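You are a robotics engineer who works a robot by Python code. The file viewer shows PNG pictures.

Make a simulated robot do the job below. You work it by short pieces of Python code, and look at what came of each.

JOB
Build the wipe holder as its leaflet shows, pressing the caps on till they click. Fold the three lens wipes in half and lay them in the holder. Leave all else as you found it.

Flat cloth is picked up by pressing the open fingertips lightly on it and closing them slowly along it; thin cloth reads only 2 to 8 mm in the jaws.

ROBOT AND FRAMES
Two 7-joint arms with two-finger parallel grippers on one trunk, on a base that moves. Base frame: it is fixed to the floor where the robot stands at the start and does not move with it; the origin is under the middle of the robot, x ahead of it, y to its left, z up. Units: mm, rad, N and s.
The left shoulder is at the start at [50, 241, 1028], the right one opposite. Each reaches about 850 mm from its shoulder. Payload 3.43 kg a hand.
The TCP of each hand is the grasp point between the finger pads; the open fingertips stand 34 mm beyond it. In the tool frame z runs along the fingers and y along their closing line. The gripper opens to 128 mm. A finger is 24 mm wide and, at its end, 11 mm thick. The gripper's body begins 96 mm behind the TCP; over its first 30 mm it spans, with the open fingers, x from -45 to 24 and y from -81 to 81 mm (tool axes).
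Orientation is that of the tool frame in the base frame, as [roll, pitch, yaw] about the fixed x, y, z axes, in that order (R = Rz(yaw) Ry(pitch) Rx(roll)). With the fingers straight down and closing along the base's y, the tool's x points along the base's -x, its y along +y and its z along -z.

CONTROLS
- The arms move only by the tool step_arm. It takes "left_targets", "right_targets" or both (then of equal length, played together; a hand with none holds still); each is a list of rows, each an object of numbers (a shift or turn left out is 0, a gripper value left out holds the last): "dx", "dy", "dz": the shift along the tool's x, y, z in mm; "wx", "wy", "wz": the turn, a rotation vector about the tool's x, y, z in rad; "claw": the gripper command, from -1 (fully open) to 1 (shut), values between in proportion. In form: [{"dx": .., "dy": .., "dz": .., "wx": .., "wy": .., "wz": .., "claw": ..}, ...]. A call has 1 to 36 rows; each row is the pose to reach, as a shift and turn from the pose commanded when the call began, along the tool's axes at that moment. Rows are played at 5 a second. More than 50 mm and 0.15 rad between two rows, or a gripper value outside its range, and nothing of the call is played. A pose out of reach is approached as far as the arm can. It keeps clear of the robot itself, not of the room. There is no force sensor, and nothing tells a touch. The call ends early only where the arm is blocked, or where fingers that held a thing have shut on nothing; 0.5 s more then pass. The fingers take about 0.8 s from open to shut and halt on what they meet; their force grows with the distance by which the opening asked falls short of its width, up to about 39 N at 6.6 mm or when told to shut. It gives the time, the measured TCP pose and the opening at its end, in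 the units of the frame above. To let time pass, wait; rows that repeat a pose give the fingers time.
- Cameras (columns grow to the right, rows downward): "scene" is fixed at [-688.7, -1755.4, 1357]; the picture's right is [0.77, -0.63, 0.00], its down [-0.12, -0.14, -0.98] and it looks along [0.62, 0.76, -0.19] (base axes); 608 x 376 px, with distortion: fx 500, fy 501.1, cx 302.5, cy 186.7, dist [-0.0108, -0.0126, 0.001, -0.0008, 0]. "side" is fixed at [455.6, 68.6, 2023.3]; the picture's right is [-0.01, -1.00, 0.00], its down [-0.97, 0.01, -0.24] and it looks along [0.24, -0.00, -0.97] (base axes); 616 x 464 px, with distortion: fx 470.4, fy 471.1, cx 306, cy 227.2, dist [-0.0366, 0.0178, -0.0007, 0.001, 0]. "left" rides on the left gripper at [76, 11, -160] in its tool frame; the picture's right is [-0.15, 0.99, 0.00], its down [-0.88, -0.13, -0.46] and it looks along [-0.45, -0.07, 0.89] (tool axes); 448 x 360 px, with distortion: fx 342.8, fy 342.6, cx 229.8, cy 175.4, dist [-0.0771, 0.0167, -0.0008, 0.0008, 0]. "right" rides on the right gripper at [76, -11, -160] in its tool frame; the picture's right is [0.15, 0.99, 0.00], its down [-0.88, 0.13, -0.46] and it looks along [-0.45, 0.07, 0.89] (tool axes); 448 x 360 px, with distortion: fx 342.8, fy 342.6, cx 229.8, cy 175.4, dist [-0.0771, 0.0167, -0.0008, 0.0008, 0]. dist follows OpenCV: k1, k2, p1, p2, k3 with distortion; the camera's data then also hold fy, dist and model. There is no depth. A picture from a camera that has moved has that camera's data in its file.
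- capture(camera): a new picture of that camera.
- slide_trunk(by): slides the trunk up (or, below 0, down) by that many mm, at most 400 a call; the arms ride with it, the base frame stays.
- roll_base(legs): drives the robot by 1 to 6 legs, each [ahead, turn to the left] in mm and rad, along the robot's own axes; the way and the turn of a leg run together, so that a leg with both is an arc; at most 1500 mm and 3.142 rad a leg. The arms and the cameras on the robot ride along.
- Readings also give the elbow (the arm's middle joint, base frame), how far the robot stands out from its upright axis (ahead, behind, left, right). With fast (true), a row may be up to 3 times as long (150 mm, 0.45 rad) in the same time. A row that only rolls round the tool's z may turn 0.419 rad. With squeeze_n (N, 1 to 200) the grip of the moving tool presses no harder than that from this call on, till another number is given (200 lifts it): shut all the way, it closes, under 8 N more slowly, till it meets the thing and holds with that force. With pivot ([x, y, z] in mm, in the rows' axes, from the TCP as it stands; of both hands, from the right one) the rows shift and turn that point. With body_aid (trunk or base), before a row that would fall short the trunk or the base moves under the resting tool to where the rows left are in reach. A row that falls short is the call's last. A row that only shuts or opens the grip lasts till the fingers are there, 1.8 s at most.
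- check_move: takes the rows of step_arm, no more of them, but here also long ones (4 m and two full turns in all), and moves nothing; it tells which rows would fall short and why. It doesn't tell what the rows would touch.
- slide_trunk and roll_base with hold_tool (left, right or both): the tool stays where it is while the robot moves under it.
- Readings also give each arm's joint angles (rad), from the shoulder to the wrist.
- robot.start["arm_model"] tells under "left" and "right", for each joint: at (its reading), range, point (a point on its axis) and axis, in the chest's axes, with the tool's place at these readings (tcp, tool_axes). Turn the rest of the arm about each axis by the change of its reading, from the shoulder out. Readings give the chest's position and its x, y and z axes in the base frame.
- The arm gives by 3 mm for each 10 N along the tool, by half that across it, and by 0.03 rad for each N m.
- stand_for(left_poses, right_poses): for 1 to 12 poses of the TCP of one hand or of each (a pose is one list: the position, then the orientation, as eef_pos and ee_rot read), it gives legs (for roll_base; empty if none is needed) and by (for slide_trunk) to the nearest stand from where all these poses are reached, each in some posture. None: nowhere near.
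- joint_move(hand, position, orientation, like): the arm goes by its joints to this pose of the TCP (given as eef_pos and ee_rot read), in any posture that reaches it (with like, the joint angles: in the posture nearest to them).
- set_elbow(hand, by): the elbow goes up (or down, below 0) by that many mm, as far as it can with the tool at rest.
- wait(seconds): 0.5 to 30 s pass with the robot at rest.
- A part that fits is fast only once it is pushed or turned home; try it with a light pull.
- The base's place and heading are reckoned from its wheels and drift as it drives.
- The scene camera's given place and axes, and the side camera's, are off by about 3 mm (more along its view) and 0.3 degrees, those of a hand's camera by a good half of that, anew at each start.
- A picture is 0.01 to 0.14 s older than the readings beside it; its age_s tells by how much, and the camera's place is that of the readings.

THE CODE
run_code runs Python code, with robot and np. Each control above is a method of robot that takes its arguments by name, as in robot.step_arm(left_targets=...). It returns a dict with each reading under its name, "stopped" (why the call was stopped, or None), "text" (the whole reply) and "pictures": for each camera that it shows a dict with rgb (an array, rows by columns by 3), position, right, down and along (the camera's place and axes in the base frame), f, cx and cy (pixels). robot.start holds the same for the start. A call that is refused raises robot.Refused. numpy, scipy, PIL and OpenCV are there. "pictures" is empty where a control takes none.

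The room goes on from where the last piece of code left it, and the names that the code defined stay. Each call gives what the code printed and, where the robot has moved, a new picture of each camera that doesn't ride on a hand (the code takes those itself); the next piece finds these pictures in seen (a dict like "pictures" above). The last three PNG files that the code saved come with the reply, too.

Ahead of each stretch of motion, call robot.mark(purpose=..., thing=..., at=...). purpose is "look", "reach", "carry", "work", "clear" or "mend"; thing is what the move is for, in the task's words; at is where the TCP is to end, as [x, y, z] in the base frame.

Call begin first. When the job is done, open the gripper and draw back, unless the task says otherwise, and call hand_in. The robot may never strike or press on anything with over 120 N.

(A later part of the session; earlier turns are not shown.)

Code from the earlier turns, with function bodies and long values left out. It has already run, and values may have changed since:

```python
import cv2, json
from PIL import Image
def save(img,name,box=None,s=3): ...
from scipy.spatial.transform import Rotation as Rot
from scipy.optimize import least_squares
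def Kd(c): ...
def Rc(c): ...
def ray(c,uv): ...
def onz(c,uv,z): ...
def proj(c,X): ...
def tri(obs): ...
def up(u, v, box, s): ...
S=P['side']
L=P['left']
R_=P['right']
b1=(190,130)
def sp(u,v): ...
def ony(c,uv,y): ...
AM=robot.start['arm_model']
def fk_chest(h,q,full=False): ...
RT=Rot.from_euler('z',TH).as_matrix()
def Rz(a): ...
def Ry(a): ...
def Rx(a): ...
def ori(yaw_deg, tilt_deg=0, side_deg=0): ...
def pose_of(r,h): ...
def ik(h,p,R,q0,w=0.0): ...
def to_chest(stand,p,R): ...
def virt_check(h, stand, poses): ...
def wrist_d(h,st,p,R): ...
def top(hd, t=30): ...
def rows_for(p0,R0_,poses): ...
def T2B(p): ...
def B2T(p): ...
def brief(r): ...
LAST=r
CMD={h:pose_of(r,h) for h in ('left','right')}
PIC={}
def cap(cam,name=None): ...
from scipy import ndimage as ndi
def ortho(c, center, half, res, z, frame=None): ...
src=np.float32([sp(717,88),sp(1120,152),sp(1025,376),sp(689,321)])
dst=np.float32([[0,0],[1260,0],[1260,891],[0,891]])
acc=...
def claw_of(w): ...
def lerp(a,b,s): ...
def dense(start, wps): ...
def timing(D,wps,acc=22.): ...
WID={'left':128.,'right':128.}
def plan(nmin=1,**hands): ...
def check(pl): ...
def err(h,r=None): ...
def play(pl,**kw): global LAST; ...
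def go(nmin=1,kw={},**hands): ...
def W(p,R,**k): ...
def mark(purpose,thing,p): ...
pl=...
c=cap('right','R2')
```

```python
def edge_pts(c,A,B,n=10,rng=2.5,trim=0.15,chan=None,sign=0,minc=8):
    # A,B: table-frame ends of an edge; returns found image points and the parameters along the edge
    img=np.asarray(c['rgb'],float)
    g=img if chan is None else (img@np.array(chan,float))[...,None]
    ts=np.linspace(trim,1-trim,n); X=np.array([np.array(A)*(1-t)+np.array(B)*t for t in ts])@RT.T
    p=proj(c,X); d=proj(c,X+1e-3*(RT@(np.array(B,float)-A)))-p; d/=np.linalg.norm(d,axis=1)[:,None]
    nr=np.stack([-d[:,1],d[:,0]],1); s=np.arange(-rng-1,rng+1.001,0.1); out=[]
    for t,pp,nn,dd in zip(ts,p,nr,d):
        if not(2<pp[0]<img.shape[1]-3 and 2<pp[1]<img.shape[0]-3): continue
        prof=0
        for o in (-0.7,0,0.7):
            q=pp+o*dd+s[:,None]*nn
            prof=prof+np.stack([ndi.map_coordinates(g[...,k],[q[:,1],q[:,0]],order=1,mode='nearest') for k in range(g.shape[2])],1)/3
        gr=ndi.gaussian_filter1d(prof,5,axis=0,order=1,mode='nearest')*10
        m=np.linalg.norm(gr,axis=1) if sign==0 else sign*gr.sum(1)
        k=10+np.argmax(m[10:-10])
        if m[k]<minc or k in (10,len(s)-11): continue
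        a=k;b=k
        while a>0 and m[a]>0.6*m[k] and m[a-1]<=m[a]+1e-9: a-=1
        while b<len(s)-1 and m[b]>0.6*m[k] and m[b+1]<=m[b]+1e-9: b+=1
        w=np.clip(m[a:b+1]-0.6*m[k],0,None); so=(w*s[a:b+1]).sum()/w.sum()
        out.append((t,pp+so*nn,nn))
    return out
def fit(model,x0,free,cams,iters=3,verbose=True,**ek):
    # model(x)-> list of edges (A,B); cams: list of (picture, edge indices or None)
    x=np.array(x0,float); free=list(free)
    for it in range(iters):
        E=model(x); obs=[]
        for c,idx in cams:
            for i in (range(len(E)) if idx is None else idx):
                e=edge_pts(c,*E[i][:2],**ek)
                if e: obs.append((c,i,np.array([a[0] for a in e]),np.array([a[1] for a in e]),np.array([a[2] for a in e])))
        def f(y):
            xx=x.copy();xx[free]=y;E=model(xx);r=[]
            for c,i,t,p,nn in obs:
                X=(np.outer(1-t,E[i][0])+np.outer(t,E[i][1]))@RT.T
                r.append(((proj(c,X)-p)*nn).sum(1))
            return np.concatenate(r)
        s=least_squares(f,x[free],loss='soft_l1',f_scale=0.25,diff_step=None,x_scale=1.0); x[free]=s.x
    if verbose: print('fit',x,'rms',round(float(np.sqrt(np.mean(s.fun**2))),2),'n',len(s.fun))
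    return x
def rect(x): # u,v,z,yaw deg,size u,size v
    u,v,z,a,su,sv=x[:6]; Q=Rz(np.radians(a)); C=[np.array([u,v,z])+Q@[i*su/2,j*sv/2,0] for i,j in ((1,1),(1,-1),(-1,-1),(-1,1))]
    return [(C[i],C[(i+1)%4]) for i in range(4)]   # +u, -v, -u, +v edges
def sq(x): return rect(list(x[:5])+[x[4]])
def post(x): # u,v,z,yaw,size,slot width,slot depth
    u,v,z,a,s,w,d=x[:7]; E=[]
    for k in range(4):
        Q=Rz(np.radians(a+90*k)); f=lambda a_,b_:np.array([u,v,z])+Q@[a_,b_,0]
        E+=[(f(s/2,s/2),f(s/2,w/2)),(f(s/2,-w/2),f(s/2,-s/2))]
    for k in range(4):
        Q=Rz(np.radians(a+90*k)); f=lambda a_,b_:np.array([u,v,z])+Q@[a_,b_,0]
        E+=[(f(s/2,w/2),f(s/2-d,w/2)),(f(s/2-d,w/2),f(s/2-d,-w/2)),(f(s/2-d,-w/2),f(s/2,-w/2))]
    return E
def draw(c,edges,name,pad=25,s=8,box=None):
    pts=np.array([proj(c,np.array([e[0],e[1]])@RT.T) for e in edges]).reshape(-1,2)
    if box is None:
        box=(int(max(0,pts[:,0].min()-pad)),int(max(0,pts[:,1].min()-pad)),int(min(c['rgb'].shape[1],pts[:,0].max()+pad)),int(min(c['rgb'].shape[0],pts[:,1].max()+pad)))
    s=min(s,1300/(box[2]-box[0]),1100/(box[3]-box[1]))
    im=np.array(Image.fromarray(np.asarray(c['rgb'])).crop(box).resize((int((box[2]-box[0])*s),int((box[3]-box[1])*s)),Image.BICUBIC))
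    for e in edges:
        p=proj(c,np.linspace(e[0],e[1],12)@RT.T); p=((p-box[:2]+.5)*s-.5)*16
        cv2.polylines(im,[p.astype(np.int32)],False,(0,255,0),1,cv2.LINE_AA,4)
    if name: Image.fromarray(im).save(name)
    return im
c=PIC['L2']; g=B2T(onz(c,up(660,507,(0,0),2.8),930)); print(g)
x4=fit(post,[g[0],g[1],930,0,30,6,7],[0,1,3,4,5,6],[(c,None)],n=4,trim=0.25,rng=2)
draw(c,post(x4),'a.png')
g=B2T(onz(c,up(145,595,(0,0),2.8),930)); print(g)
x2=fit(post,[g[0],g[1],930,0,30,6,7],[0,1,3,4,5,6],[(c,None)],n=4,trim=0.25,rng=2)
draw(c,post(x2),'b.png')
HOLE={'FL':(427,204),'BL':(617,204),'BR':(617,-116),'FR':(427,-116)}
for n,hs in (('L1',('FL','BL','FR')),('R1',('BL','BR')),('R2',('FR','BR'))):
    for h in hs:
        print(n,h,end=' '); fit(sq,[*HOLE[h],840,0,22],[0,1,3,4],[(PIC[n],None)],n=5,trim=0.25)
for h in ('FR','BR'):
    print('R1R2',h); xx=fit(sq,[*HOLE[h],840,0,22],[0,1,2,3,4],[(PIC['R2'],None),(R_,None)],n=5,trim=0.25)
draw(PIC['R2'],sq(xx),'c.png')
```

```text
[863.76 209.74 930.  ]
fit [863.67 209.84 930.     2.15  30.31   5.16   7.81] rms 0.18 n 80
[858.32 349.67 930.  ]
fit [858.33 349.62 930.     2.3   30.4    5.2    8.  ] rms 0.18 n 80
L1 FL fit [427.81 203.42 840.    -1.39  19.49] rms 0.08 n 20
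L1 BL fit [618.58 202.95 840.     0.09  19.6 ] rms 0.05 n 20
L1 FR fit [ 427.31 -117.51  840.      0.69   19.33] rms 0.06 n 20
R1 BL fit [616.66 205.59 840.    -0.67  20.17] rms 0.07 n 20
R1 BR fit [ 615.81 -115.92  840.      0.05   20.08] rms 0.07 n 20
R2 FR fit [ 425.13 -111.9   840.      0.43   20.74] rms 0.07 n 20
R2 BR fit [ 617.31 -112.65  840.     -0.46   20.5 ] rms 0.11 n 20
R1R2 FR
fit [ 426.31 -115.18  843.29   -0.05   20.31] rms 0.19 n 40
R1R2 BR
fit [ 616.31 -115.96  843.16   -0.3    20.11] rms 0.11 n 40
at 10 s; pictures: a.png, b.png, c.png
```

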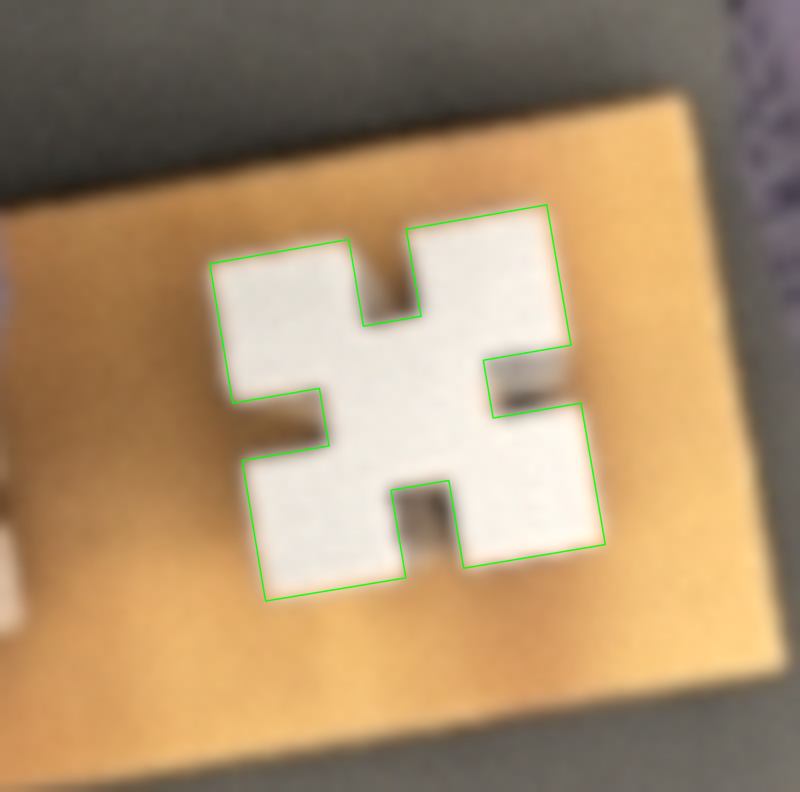

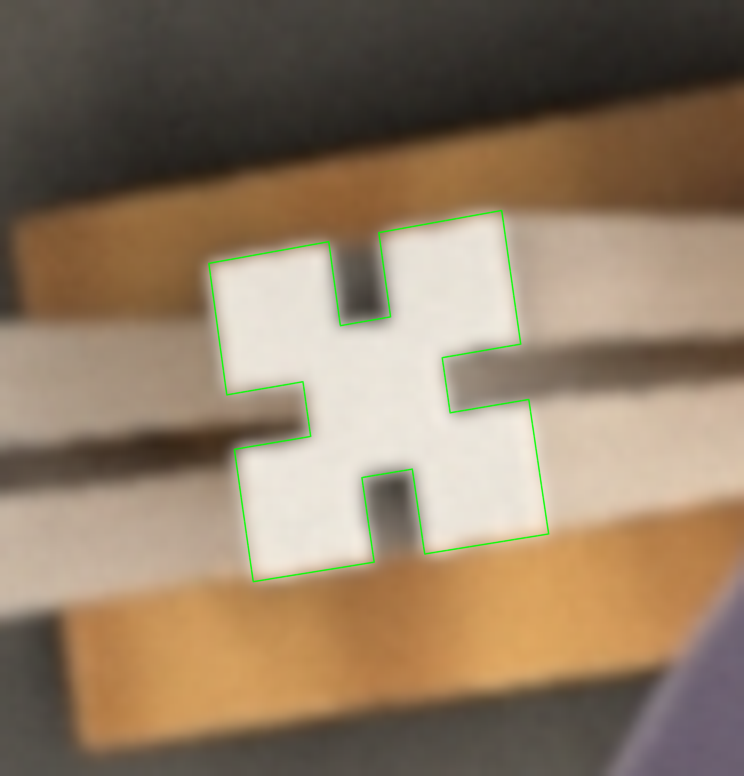

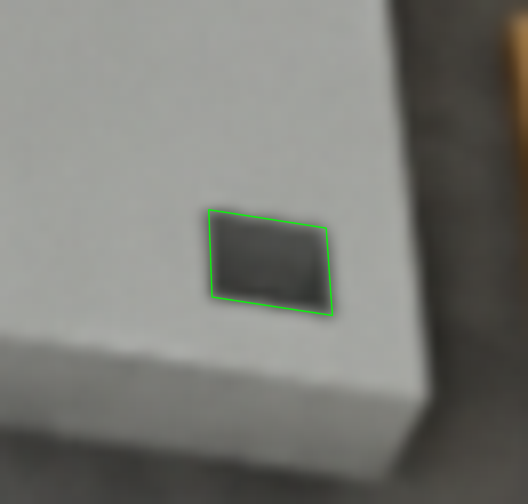

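```python
r=go(left=[W((863.5,210,960),top(2.2),r=20,w=47,v=30),W((863.3,210.1,905),top(2.2),v=22)])
c=cap('left','L3'); save(c['rgb'],'a.png',None,2.8)
g=B2T(onz(c,proj(c,T2B(x4[:3]))[0],930))
x=fit(post,x4,[0,1,3,4,5,6],[(c,None)],n=4,trim=0.25,rng=3,iters=4)
draw(c,post(x),'b.png')
x=fit(post,x,[0,1,2,3,4,5,6],[(c,None),(PIC['L2'],None)],n=4,trim=0.25,rng=3,iters=4)
```

```text
left t 11.6 at [863.78 209.99 905.6 ] err [ 0.48 -0.11  0.6 ] [-3.  1. -2.] w 46.7 q [1.66, 0.347, -2.14, 0.979, -1.578, 0.777, 0.813] cz 1200.8
fit [863.72 209.01 930.     2.14  30.02   5.42   7.95] rms 0.33 n 79
fit [863.92 209.4  926.99   2.04  30.64   5.46   8.07] rms 0.56 n 159
at 12 s; pictures: scene, side, a.png, b.png
```

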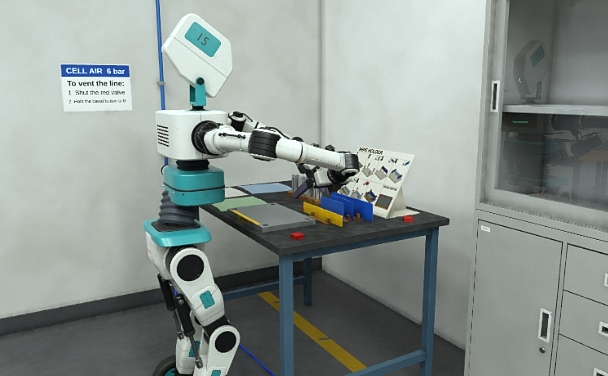

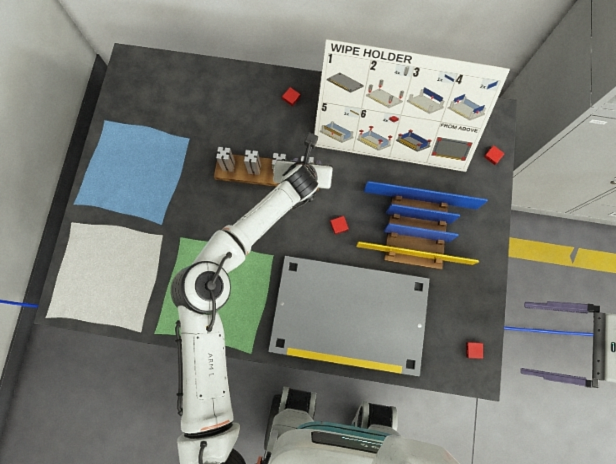

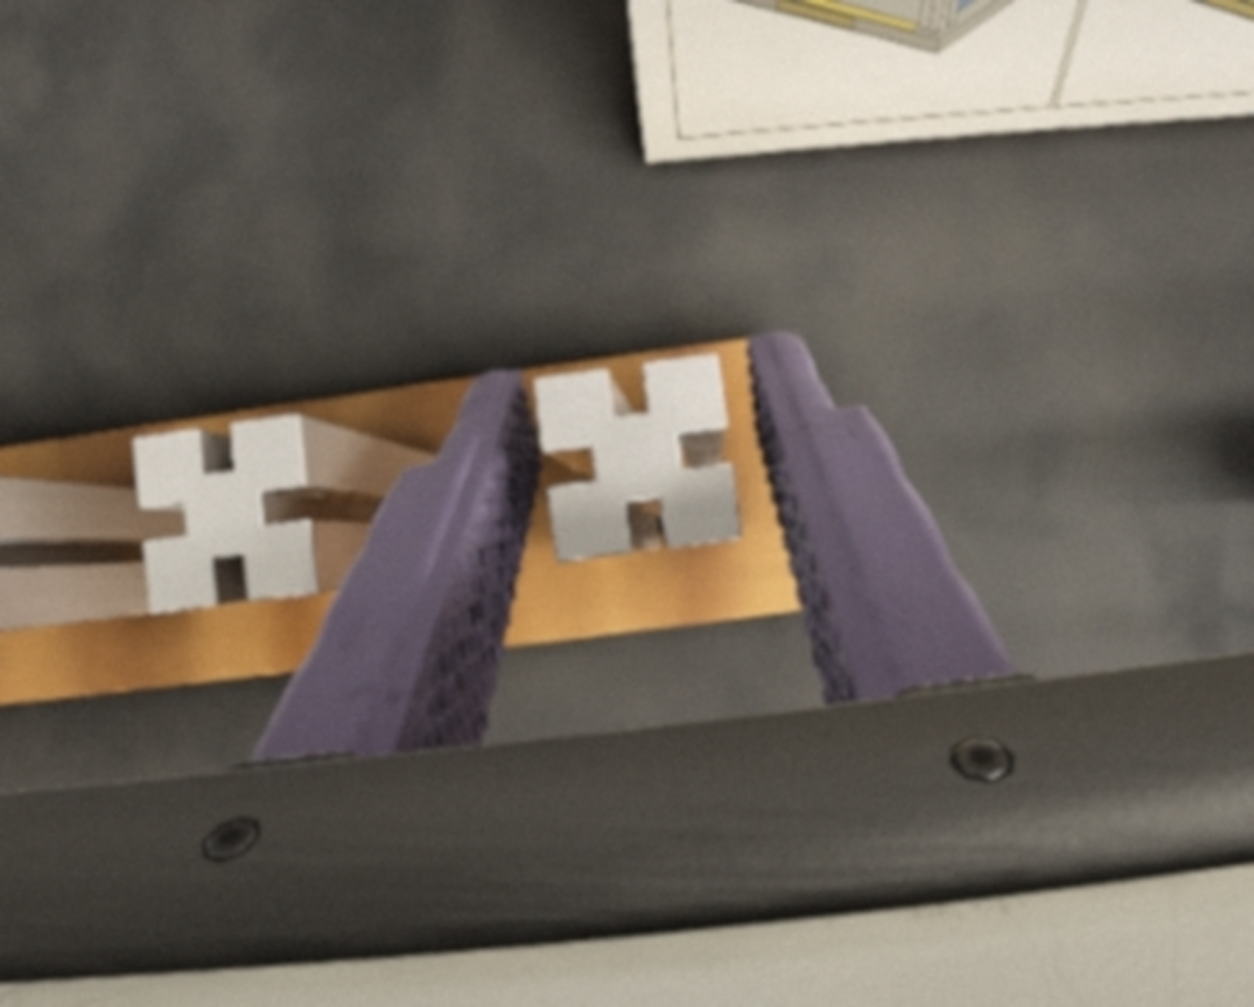

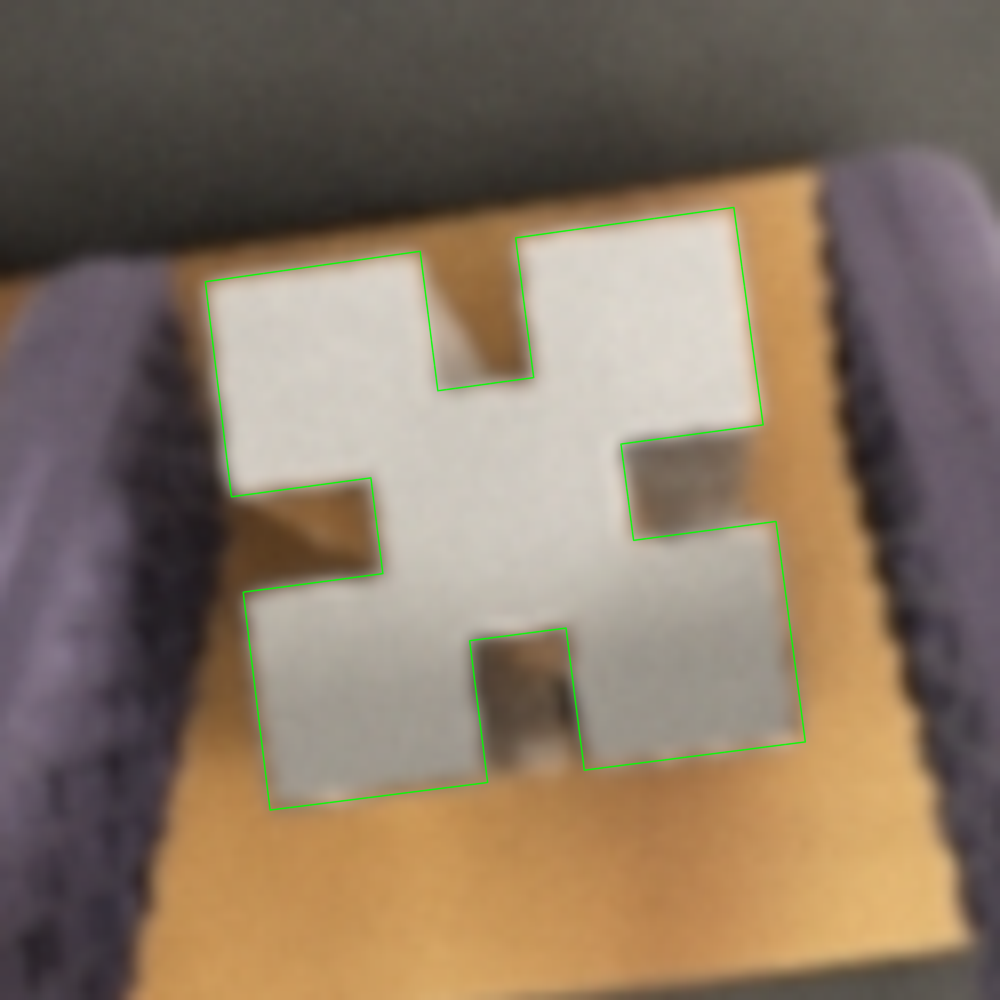

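```python
print(LAST['text'])
def cap(cam,name=None):
    r=robot.capture(camera=cam); c=dict(r['pictures'][cam])
    for h in ('left','right'):
        rr=r if h+'_eef_pos' in r else LAST
        c[h+'_pose']=pose_of(rr,h); c[h+'_w']=rr[h+'_grip_width']; c[h+'_cmd']=CMD[h]
    c['cam']=cam
    if name: PIC[name]=c
    return c
r=robot.capture(camera='left'); print(r.keys()); print(r['text'])
c=cap('left','L3b')
p,R=c['left_pose']; print((R.T@(c['position']-p)), (Rc(c)@R).round(4).tolist())
p,R=pose_of(robot.start,'left'); print((R.T@(L['position']-p)), (Rc(L)@R).round(4).tolist())
x=fit(post,x4,[0,1,3,4,5,6],[(c,None)],n=4,trim=0.25,rng=3,iters=4)
def finger_edges(c,h,w=None):
    p,R=c[h+'_pose']; w=c[h+'_w'] if w is None else w; E=[]
    f=lambda *a:B2T(p+R@np.array(a,float))
    for s in (1,-1):
        E+=[(f(12,s*w/2,-70),f(12,s*w/2,34)),(f(-12,s*w/2,-70),f(-12,s*w/2,34)),(f(12,s*w/2,34),f(-12,s*w/2,34)),(f(12,s*w/2,34),f(12,s*(w/2+11),34))]
    return E
draw(c,finger_edges(c,'left'),'a.png')
L['left_pose']=pose_of(robot.start,'left');L['left_w']=128.
draw(L,finger_edges(L,'left'),'b.png')
```

```text
time: 11.6
left_eef_pos: [886.7, 63.0, 905.6]
left_ee_rot: [3.138, -0.522, -0.129]
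left_grip_width: 46.7
left_joint angles: [1.66, 0.347, -2.14, 0.979, -1.578, 0.777, 0.813]
left_elbow: [546.0, 249.0, 1217.0]
right_eef_pos: [455.2, -426.6, 1010.0]
right_ee_rot: [3.136, -1.049, 1.407]
right_grip_width: 128.0
right_joint angles: [1.983, 1.484, -2.251, 1.552, -0.457, 1.408, -1.791]
right_elbow: [137.0, -570.0, 1206.0]
left joints allow a turn about the tool's z of: [3.84, -2.094]
trunk travel left (down, up): [-371.0, 30.0]
robot x, y, heading: [143.9, -11.5, -0.179]
stands out: [740.0, 280.0, 400.0, 610.0]
chest position: [144.5, -13.1, 1200.8]
chest axes: [[0.9832, -0.1827, 0.0001], [0.1827, 0.9832, 0.0], [-0.0001, 0.0001, 1.0]]
dict_keys(['stopped', 'text', 'taken', 'pictures'])
taken
[  76.2    11.81 -159.63] [[-0.1463, 0.9892, 0.0008], [-0.8799, -0.1298, -0.4571], [-0.4521, -0.0675, 0.8894]]
[  75.72   10.67 -159.75] [[-0.1468, 0.9892, -0.0009], [-0.8807, -0.1311, -0.4551], [-0.4503, -0.0661, 0.8904]]
fit [863.72 209.01 930.     2.15  30.     5.4    7.94] rms 0.33 n 79
at 12 s; pictures: a.png, b.png
```

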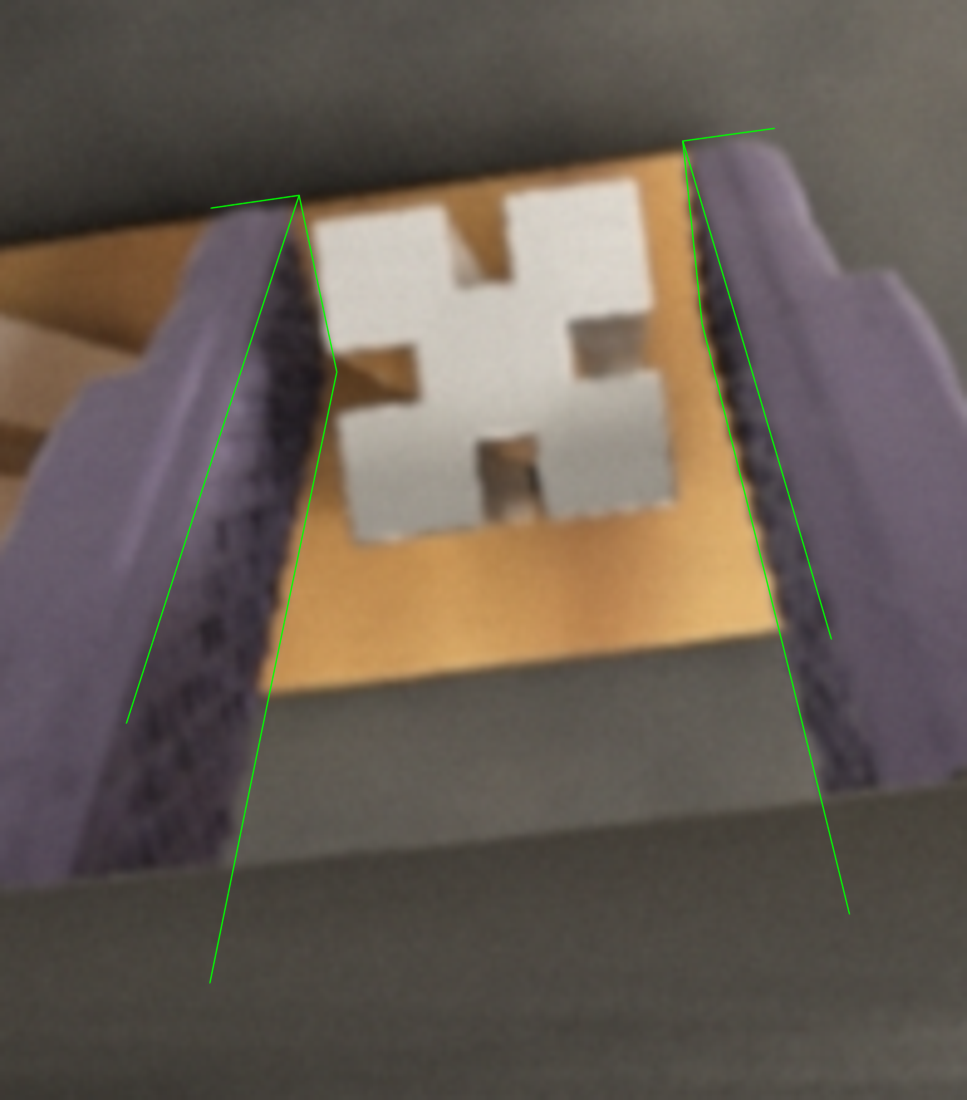

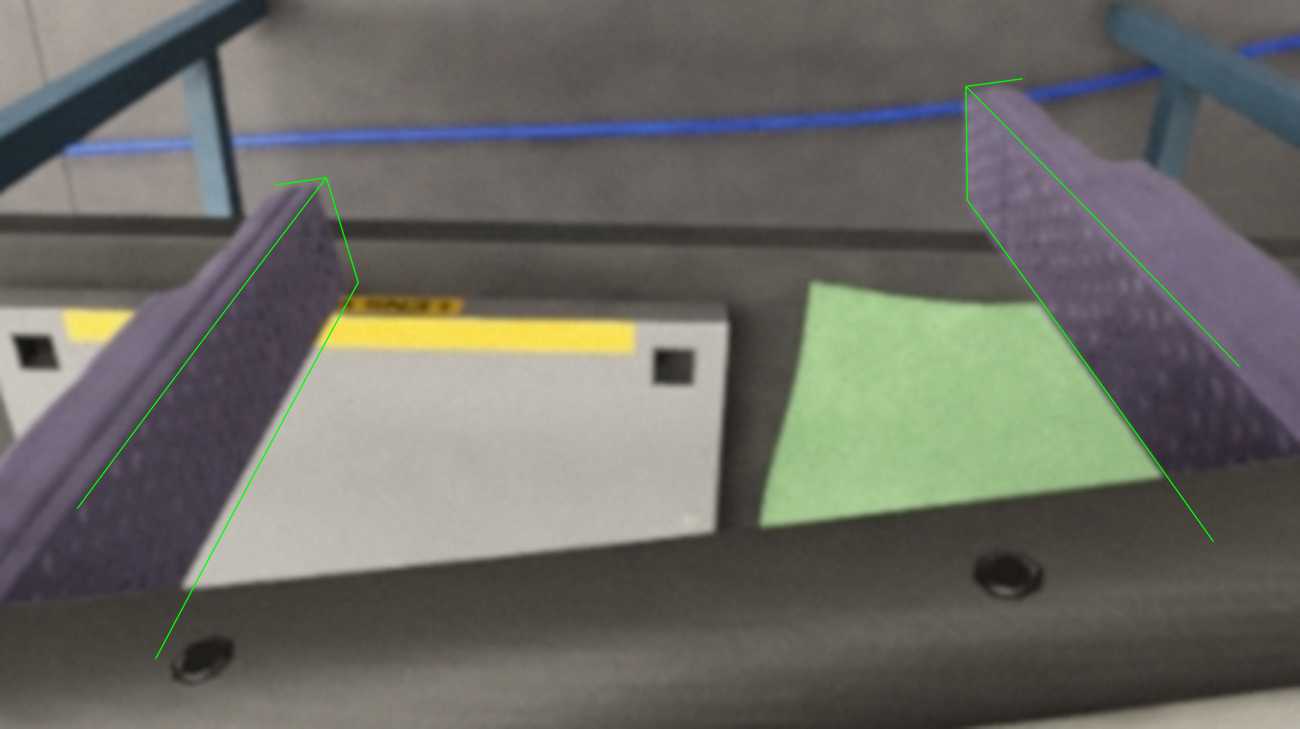

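```python
MOUNT={}
for h,c0 in (('left',L),('right',R_)):
    Tt=np.array(AM[h]['tool_axes']).T; u_,s_,vt=np.linalg.svd(Tt); Tt=u_@vt
    p=np.array(robot.start[h+'_eef_pos'])
    MOUNT[h]=(Tt.T@(c0['position']-p),Rc(c0)@Tt); print(h,MOUNT[h][0],MOUNT[h][1].round(4).tolist())
def tcp_of(c,h):
    R=Rc(c).T@MOUNT[h][1]; return c['position']-R@MOUNT[h][0],R
for n,cmd in (('L2',(T2B((868,209,995)),RT@top(0))),('L3',CMD['left']),('R2',CMD['right'])):
    h='left' if n[0]=='L' else 'right'
    p,R=tcp_of(PIC[n],h); print(n,B2T(p),B2T(p-cmd[0]),RT.T@Rot.from_matrix(R@cmd[1].T).as_rotvec()*1000)
def fk_base(h,r):
    p,R=fk_chest(h,r[h+'_joint angles']); ca=np.array(r['chest axes']).T
    return np.array(r['chest position'])+ca@p, ca@R
p,R=fk_base('left',LAST); print('fk',B2T(p),RT.T@Rot.from_matrix(R@CMD['left'][1].T).as_rotvec()*1000)
```

```text
left [  75.64   10.69 -159.79] [[-0.1463, 0.9892, -0.0004], [-0.881, -0.1305, -0.4547], [-0.4499, -0.0662, 0.8906]]
right [  75.56  -11.53 -159.92] [[0.1464, 0.9892, -0.0008], [-0.8809, 0.13, -0.4551], [-0.4501, 0.0673, 0.8904]]
L2 [869.   207.55 994.94] [ 1.   -1.45 -0.06] [ 4.43  0.99 -1.38]
L3 [863.92 209.12 905.72] [ 0.62 -0.98  0.72] [-1.97  4.01 -0.83]
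R2 [ 520.4  -344.79 1009.7 ] [ 0.4   0.21 -0.3 ] [ 2.96  0.12 -2.05]
fk [863.99 210.39 905.83] [-1.54  1.9  -1.1 ]
at 12 s; pictures: none, as the robot has not moved
```

```python
def grip(h,w,p=None,R=None,n=1,**kw):
    p=CMD[h][0] if p is None else T2B(p); R=CMD[h][1] if R is None else RT@R
    return play({h:[(p,R,claw_of(w))]*n},**kw)
r=grip('left',0,p=(863.3,209.1,905),n=4)
c=cap('left','L4'); 
x=fit(post,x4,[0,1,3,4,5,6],[(c,None)],n=4,trim=0.25,rng=3,iters=4)
draw(c,post(x)+finger_edges(c,'left'),'a.png')
p,R=tcp_of(c,'left'); print(B2T(p))
```

```text
left t 12.5 at [864.32 209.17 904.7 ] err [ 1.02  0.07 -0.3 ] [-3.  3. -2.] w 29.6 q [1.656, 0.344, -2.14, 0.974, -1.576, 0.777, 0.812] cz 1200.7
fit [864.07 209.3  930.     2.28  29.91   5.38   7.9 ] rms 0.58 n 80
[864.46 208.34 904.82]
at 13 s; pictures: scene, side, a.png
```

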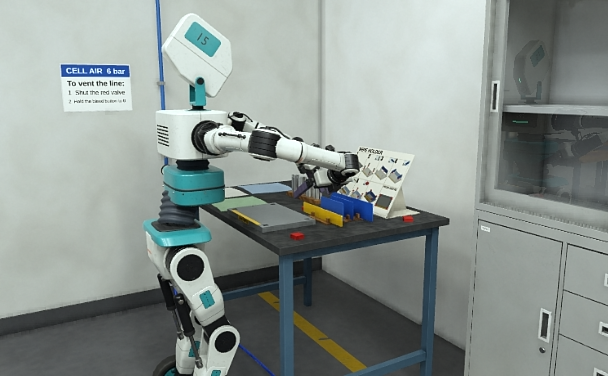

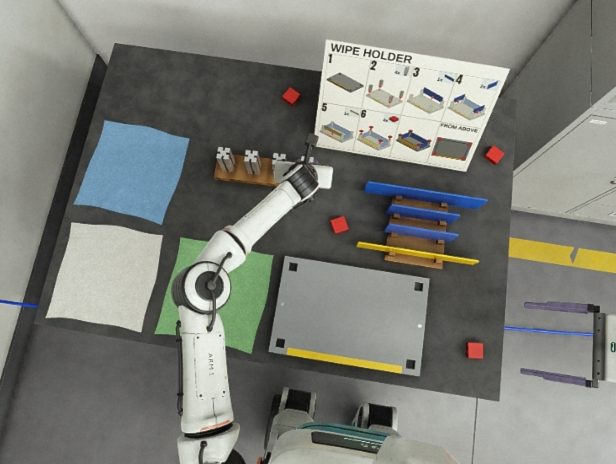

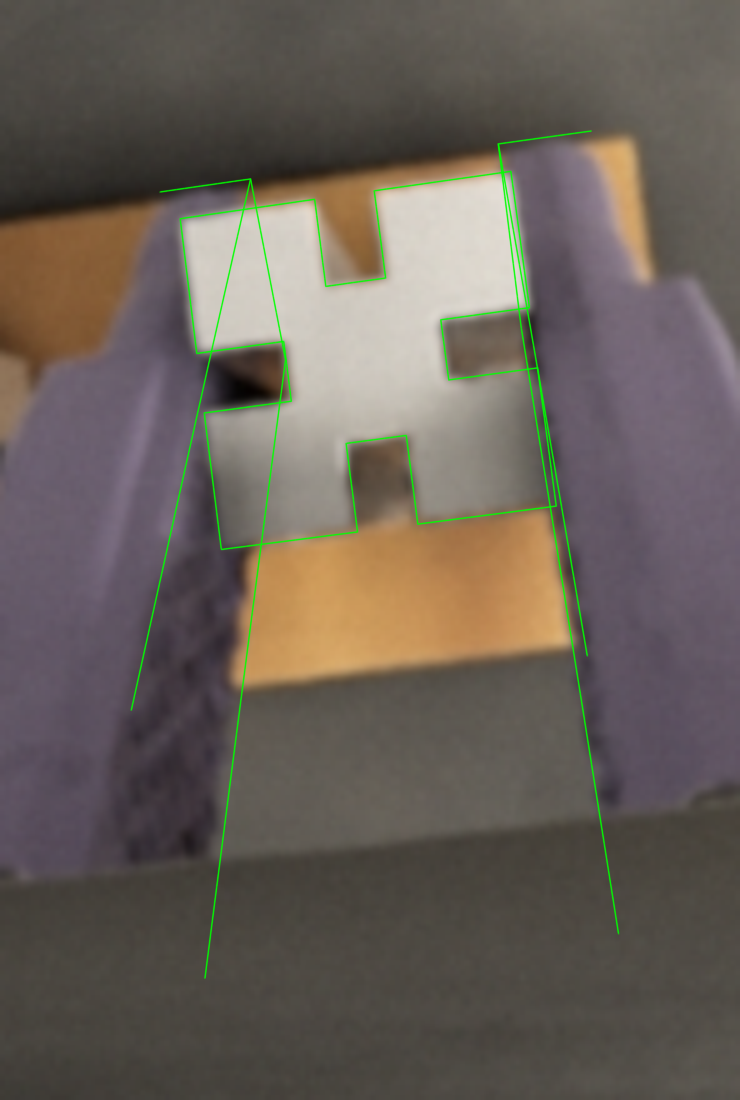

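```python
mark('carry','post',(616.3,-116,908))
r=go(left=[W((863.3,209.1,932),top(2.2),v=15),W((863.3,209.1,975),top(2.2),r=35,v=35),W((670,100,980),top(0),r=90),W((651,-116,944),top(-0.1))])
c=cap('left','L5'); save(c['rgb'],'a.png',None,2.8)
c=cap('right','R5'); save(c['rgb'],'b.png',(200,0,400,160),6)
```

```text
left t 15.7 at [ 651.45 -116.49  943.9 ] err [ 0.45 -0.49 -0.1 ] [-3.  2. -0.] w 29.6 q [1.834, -0.239, -2.033, 1.36, -1.751, 1.138, 1.709] cz 1199.4
at 16 s; pictures: scene, side, a.png, b.png
```

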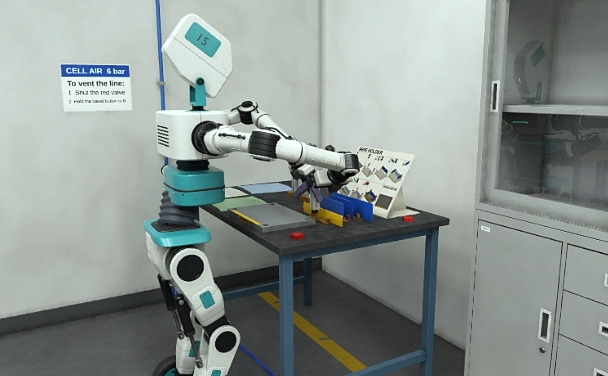

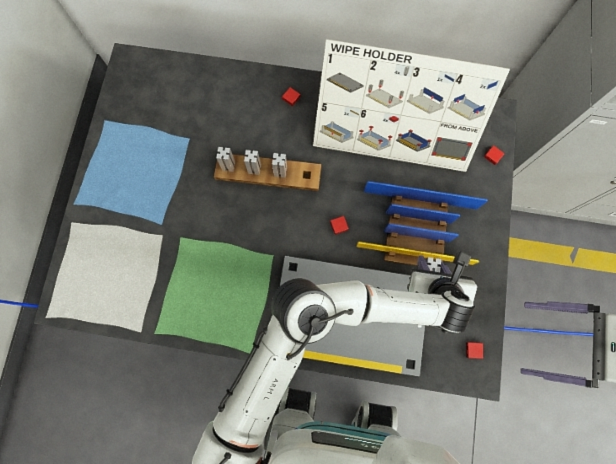

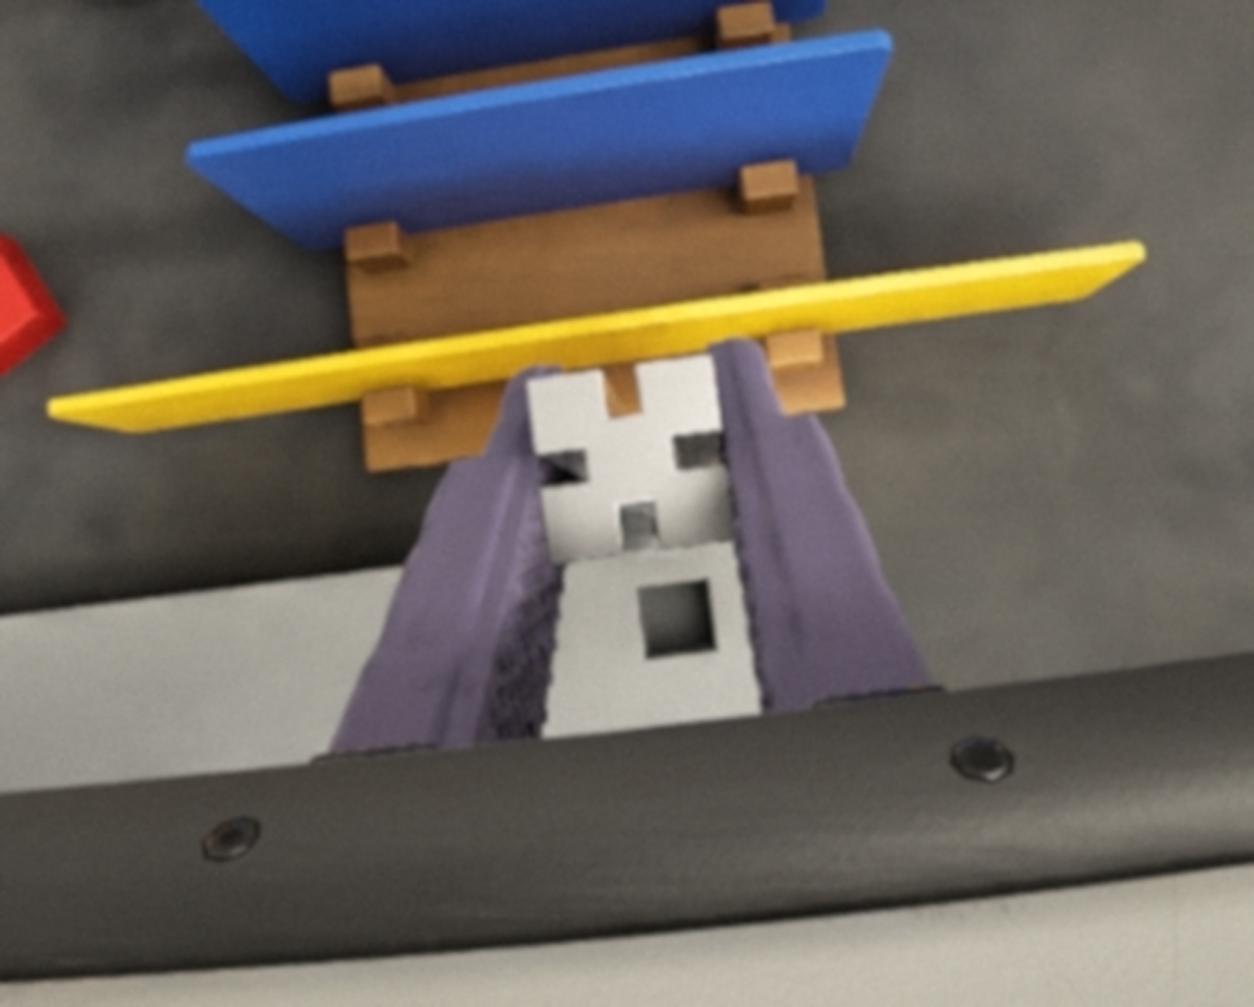

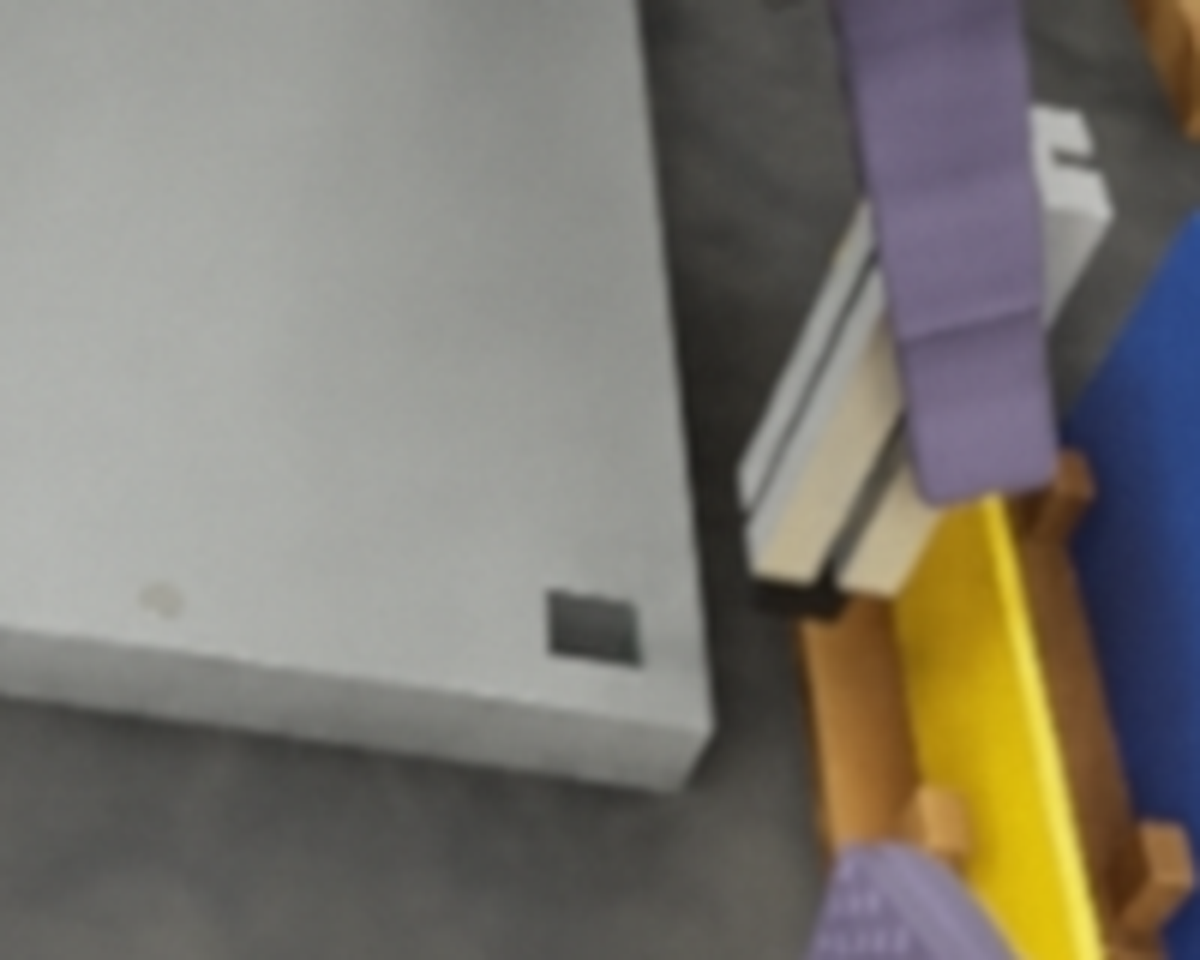

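```python
cL,cR=PIC['L5'],PIC['R5']
def carried(xp,c_from,c_to,h='left'):
    p0,R0_=tcp_of(c_from,h); p1,R1=tcp_of(c_to,h); M=R1@R0_.T
    x=np.array(xp,float); x[:3]=B2T(p1+M@(T2B(x[:3])-p0)); x[3]+=np.degrees(np.arctan2(M[1,0],M[0,0]))
    return x,RT.T@M@[0,0,1]
xg=x.copy()
xp,ax=carried(xg,PIC['L4'],cL); print(xp,ax*1000)
xp=fit(post,xp,[0,1,3],[(cL,None)],n=4,trim=0.25,rng=2)
xh=fit(sq,[616.3,-116,843,0,20.5],[0,1,3,4],[(cL,None)],n=8,trim=0.2,rng=3)
xhR=fit(sq,[616.3,-116,843,0,20.5],[0,1,3,4],[(cR,None)],n=6,trim=0.2,rng=3)
xhb=fit(sq,[616.3,-116,843,0,20.5],[0,1,2,3,4],[(cR,None),(cL,None)],n=6,trim=0.2,rng=3)
def postside(x): # u,v,ztop,yaw,length,tenon size,tenon length ; seen from -v,-u
    u,v,z,a,Ln,ts,tl=x[:7]; Q=Rz(np.radians(a)); f=lambda a_,b_,d:np.array([u,v,z-d])+Q@[a_,b_,0]
    return [(f(15,-15,0),f(15,-15,18)),(f(15,-15,Ln-20),f(15,-15,Ln)),(f(-15,15,25),f(-15,15,Ln)),(f(-15,-15,45),f(-15,-15,Ln)),
            (f(-15,-15,Ln),f(-3,-15,Ln)),(f(3,-15,Ln),f(15,-15,Ln)),(f(15,-15,0),f(15,-3,0)),(f(15,3,0),f(15,15,0)),(f(15,15,0),f(4,15,0)),(f(15,-15,0),f(4,-15,0)),
            (f(-ts/2,-ts/2,Ln+tl),f(ts/2,-ts/2,Ln+tl)),(f(ts/2,-ts/2,Ln+tl*.5),f(ts/2,-ts/2,Ln+tl)),(f(-ts/2,-ts/2,Ln+tl*.5),f(-ts/2,-ts/2,Ln+tl)),
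            (f(-15,15,Ln),f(-15,3,Ln)),(f(-15,-15,Ln),f(-15,-3,Ln))]
xs=[xp[0],xp[1],xp[2],0,90,19,16]
draw(cR,postside(xs)+sq(xh),'a.png',s=10)
draw(cL,post(xp)+sq(xh),'b.png')
```

```text
[ 651.53 -116.58  969.19   -0.01   29.91    5.38    7.9 ] [  -0.3     1.15 1000.  ]
fit [ 651.44 -116.68  969.19    0.08   29.91    5.38    7.9 ] rms 0.45 n 80
fit [ 614.95 -114.56  843.     -0.05   20.53] rms 0.13 n 32
fit [ 616.2  -115.76  843.     -0.09   20.27] rms 0.12 n 24
fit [ 615.06 -114.61  842.33    0.01   20.52] rms 0.54 n 48
at 16 s; pictures: a.png, b.png
```

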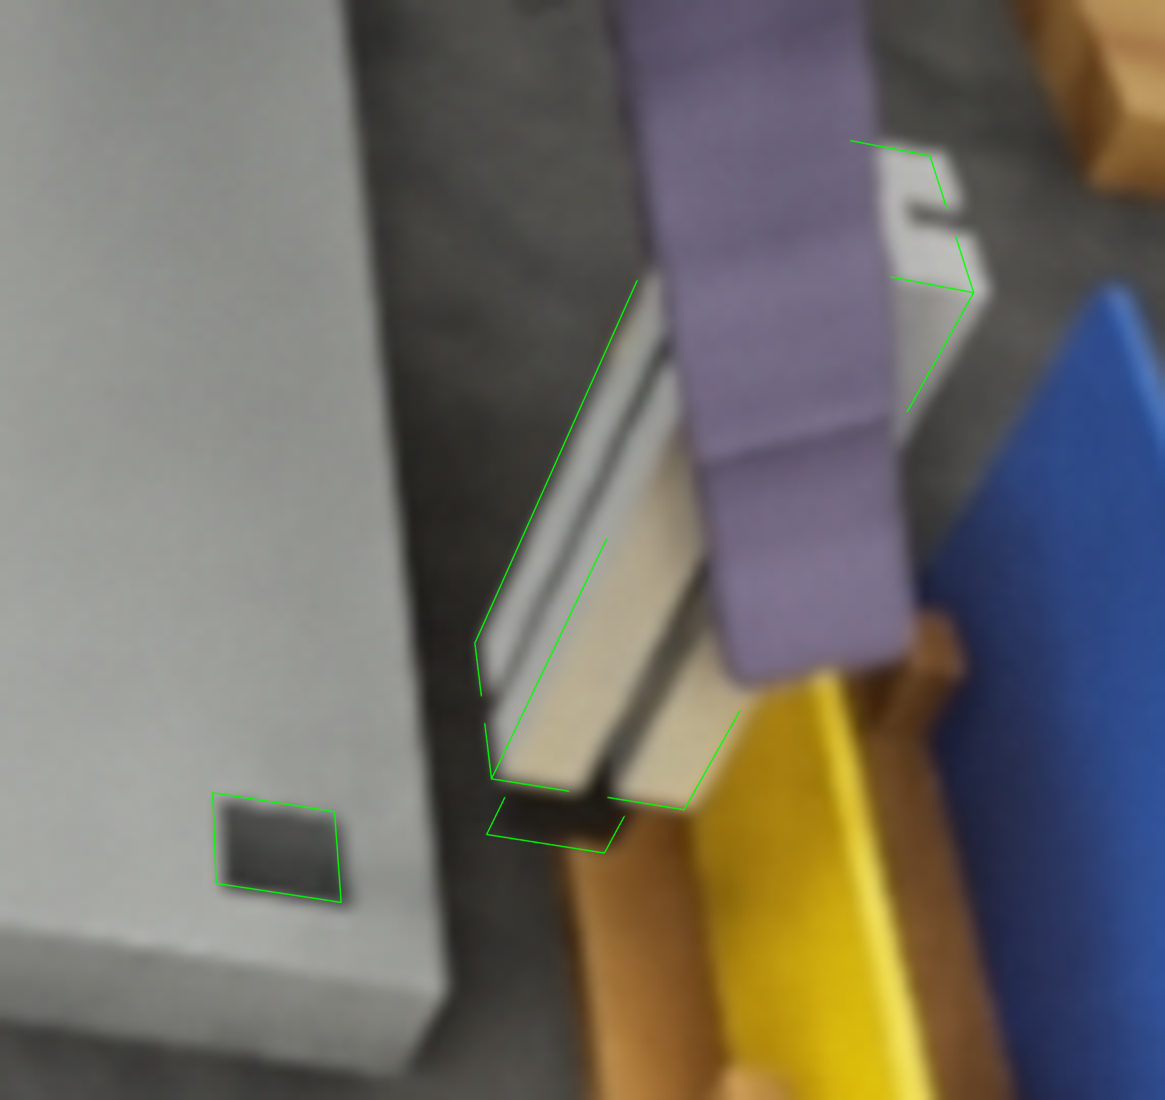

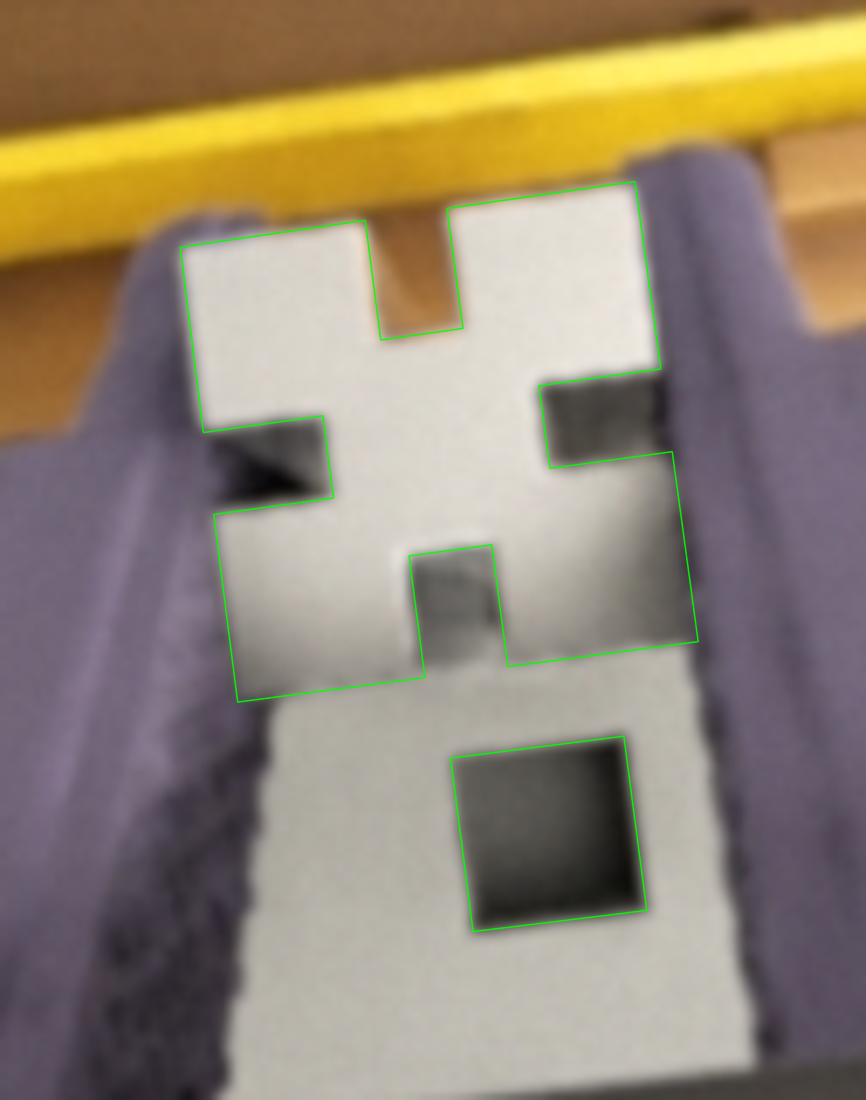

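```python
xs=fit(postside,[652.8,-118,969.2,0,90,19,15],[0,2,4],[(cR,[0,1,2,4,5,6,7,8,13,14])],n=5,trim=0.2,rng=2)
xs2=fit(postside,xs,[0],[(cR,[1,2,13,14])],n=5,trim=0.2,rng=2)
xs3=fit(postside,xs,[0],[(cR,[1])],n=5,trim=0.2,rng=2)
xs3=fit(postside,xs,[0],[(cR,[13,14])],n=5,trim=0.2,rng=2)
xs3=fit(postside,xs,[0],[(cR,[0,6,7])],n=5,trim=0.2,rng=2)
xt=fit(postside,xs2,[5,6],[(cR,[10,11,12])],n=5,trim=0.2,rng=2,minc=3)
c=dict(cR); c['rgb']=(255*(np.mean([np.asarray(cap('right')['rgb'],float) for i in range(4)],0)/255)**0.5).astype(np.uint8)
a=draw(c,postside(xt)[10:13],None,pad=14,s=16); b=draw(c,[],None,s=16,box=None) if 0 else None
Image.fromarray(a).save('a.png')
save(c['rgb'],'b.png',(312,80,362,115),20)
```

```text
fit [ 652.37 -118.    970.74    0.     90.48   19.     15.  ] rms 0.21 n 50
fit [ 652.15 -118.    970.74    0.     90.48   19.     15.  ] rms 0.16 n 20
fit [ 652.42 -118.    970.74    0.     90.48   19.     15.  ] rms 0.05 n 5
fit [ 652.02 -118.    970.74    0.     90.48   19.     15.  ] rms 0.12 n 10
fit [ 652.6  -118.    970.74    0.     90.48   19.     15.  ] rms 0.11 n 15
fit [ 652.15 -118.    970.74    0.     90.48   18.65   14.67] rms 0.31 n 15
at 16 s; pictures: a.png, b.png
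```

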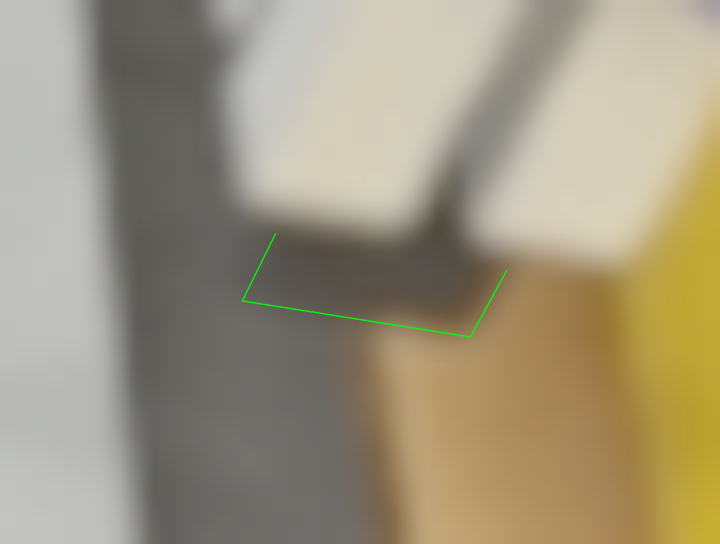

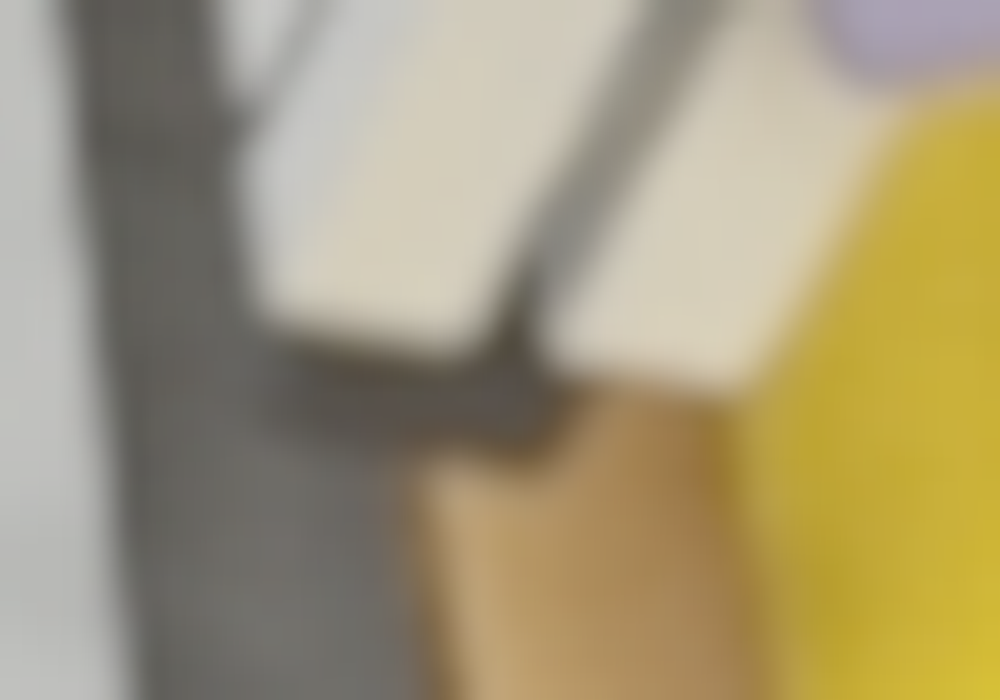

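```python
r=go(left=[W((614.7,-114.0,940),top(-0.1),r=10,v=25),W((614.7,-114.0,926),top(-0.1),v=12)])
cL=cap('left','L6'); cR=cap('right','R6')
xp6,ax=carried(xp,PIC['L5'],cL); print(xp6,ax*1000)
xs=fit(postside,[616,-116,952.5,0,90.4,18.5,15],[0,2],[(cR,[1,2,4,5,6,7,8,13,14])],n=5,trim=0.2,rng=2)
draw(cR,postside(xs)+sq(xhR),'a.png',s=10)
save(cL['rgb'],'b.png',None,2.5)
```

```text
left t 17.0 at [ 615.44 -114.06  926.1 ] err [ 0.74 -0.06  0.1 ] [-5.  4. -1.] w 29.6 q [1.836, -0.246, -2.051, 1.485, -1.803, 1.15, 1.855] cz 1199.4
[ 615.32 -113.96  951.48    0.04   29.91    5.38    7.9 ] [   0.37    0.64 1000.  ]
fit [ 616.42 -116.    953.27    0.     90.4    18.5    15.  ] rms 0.39 n 37
at 17 s; pictures: scene, side, a.png, b.png
```

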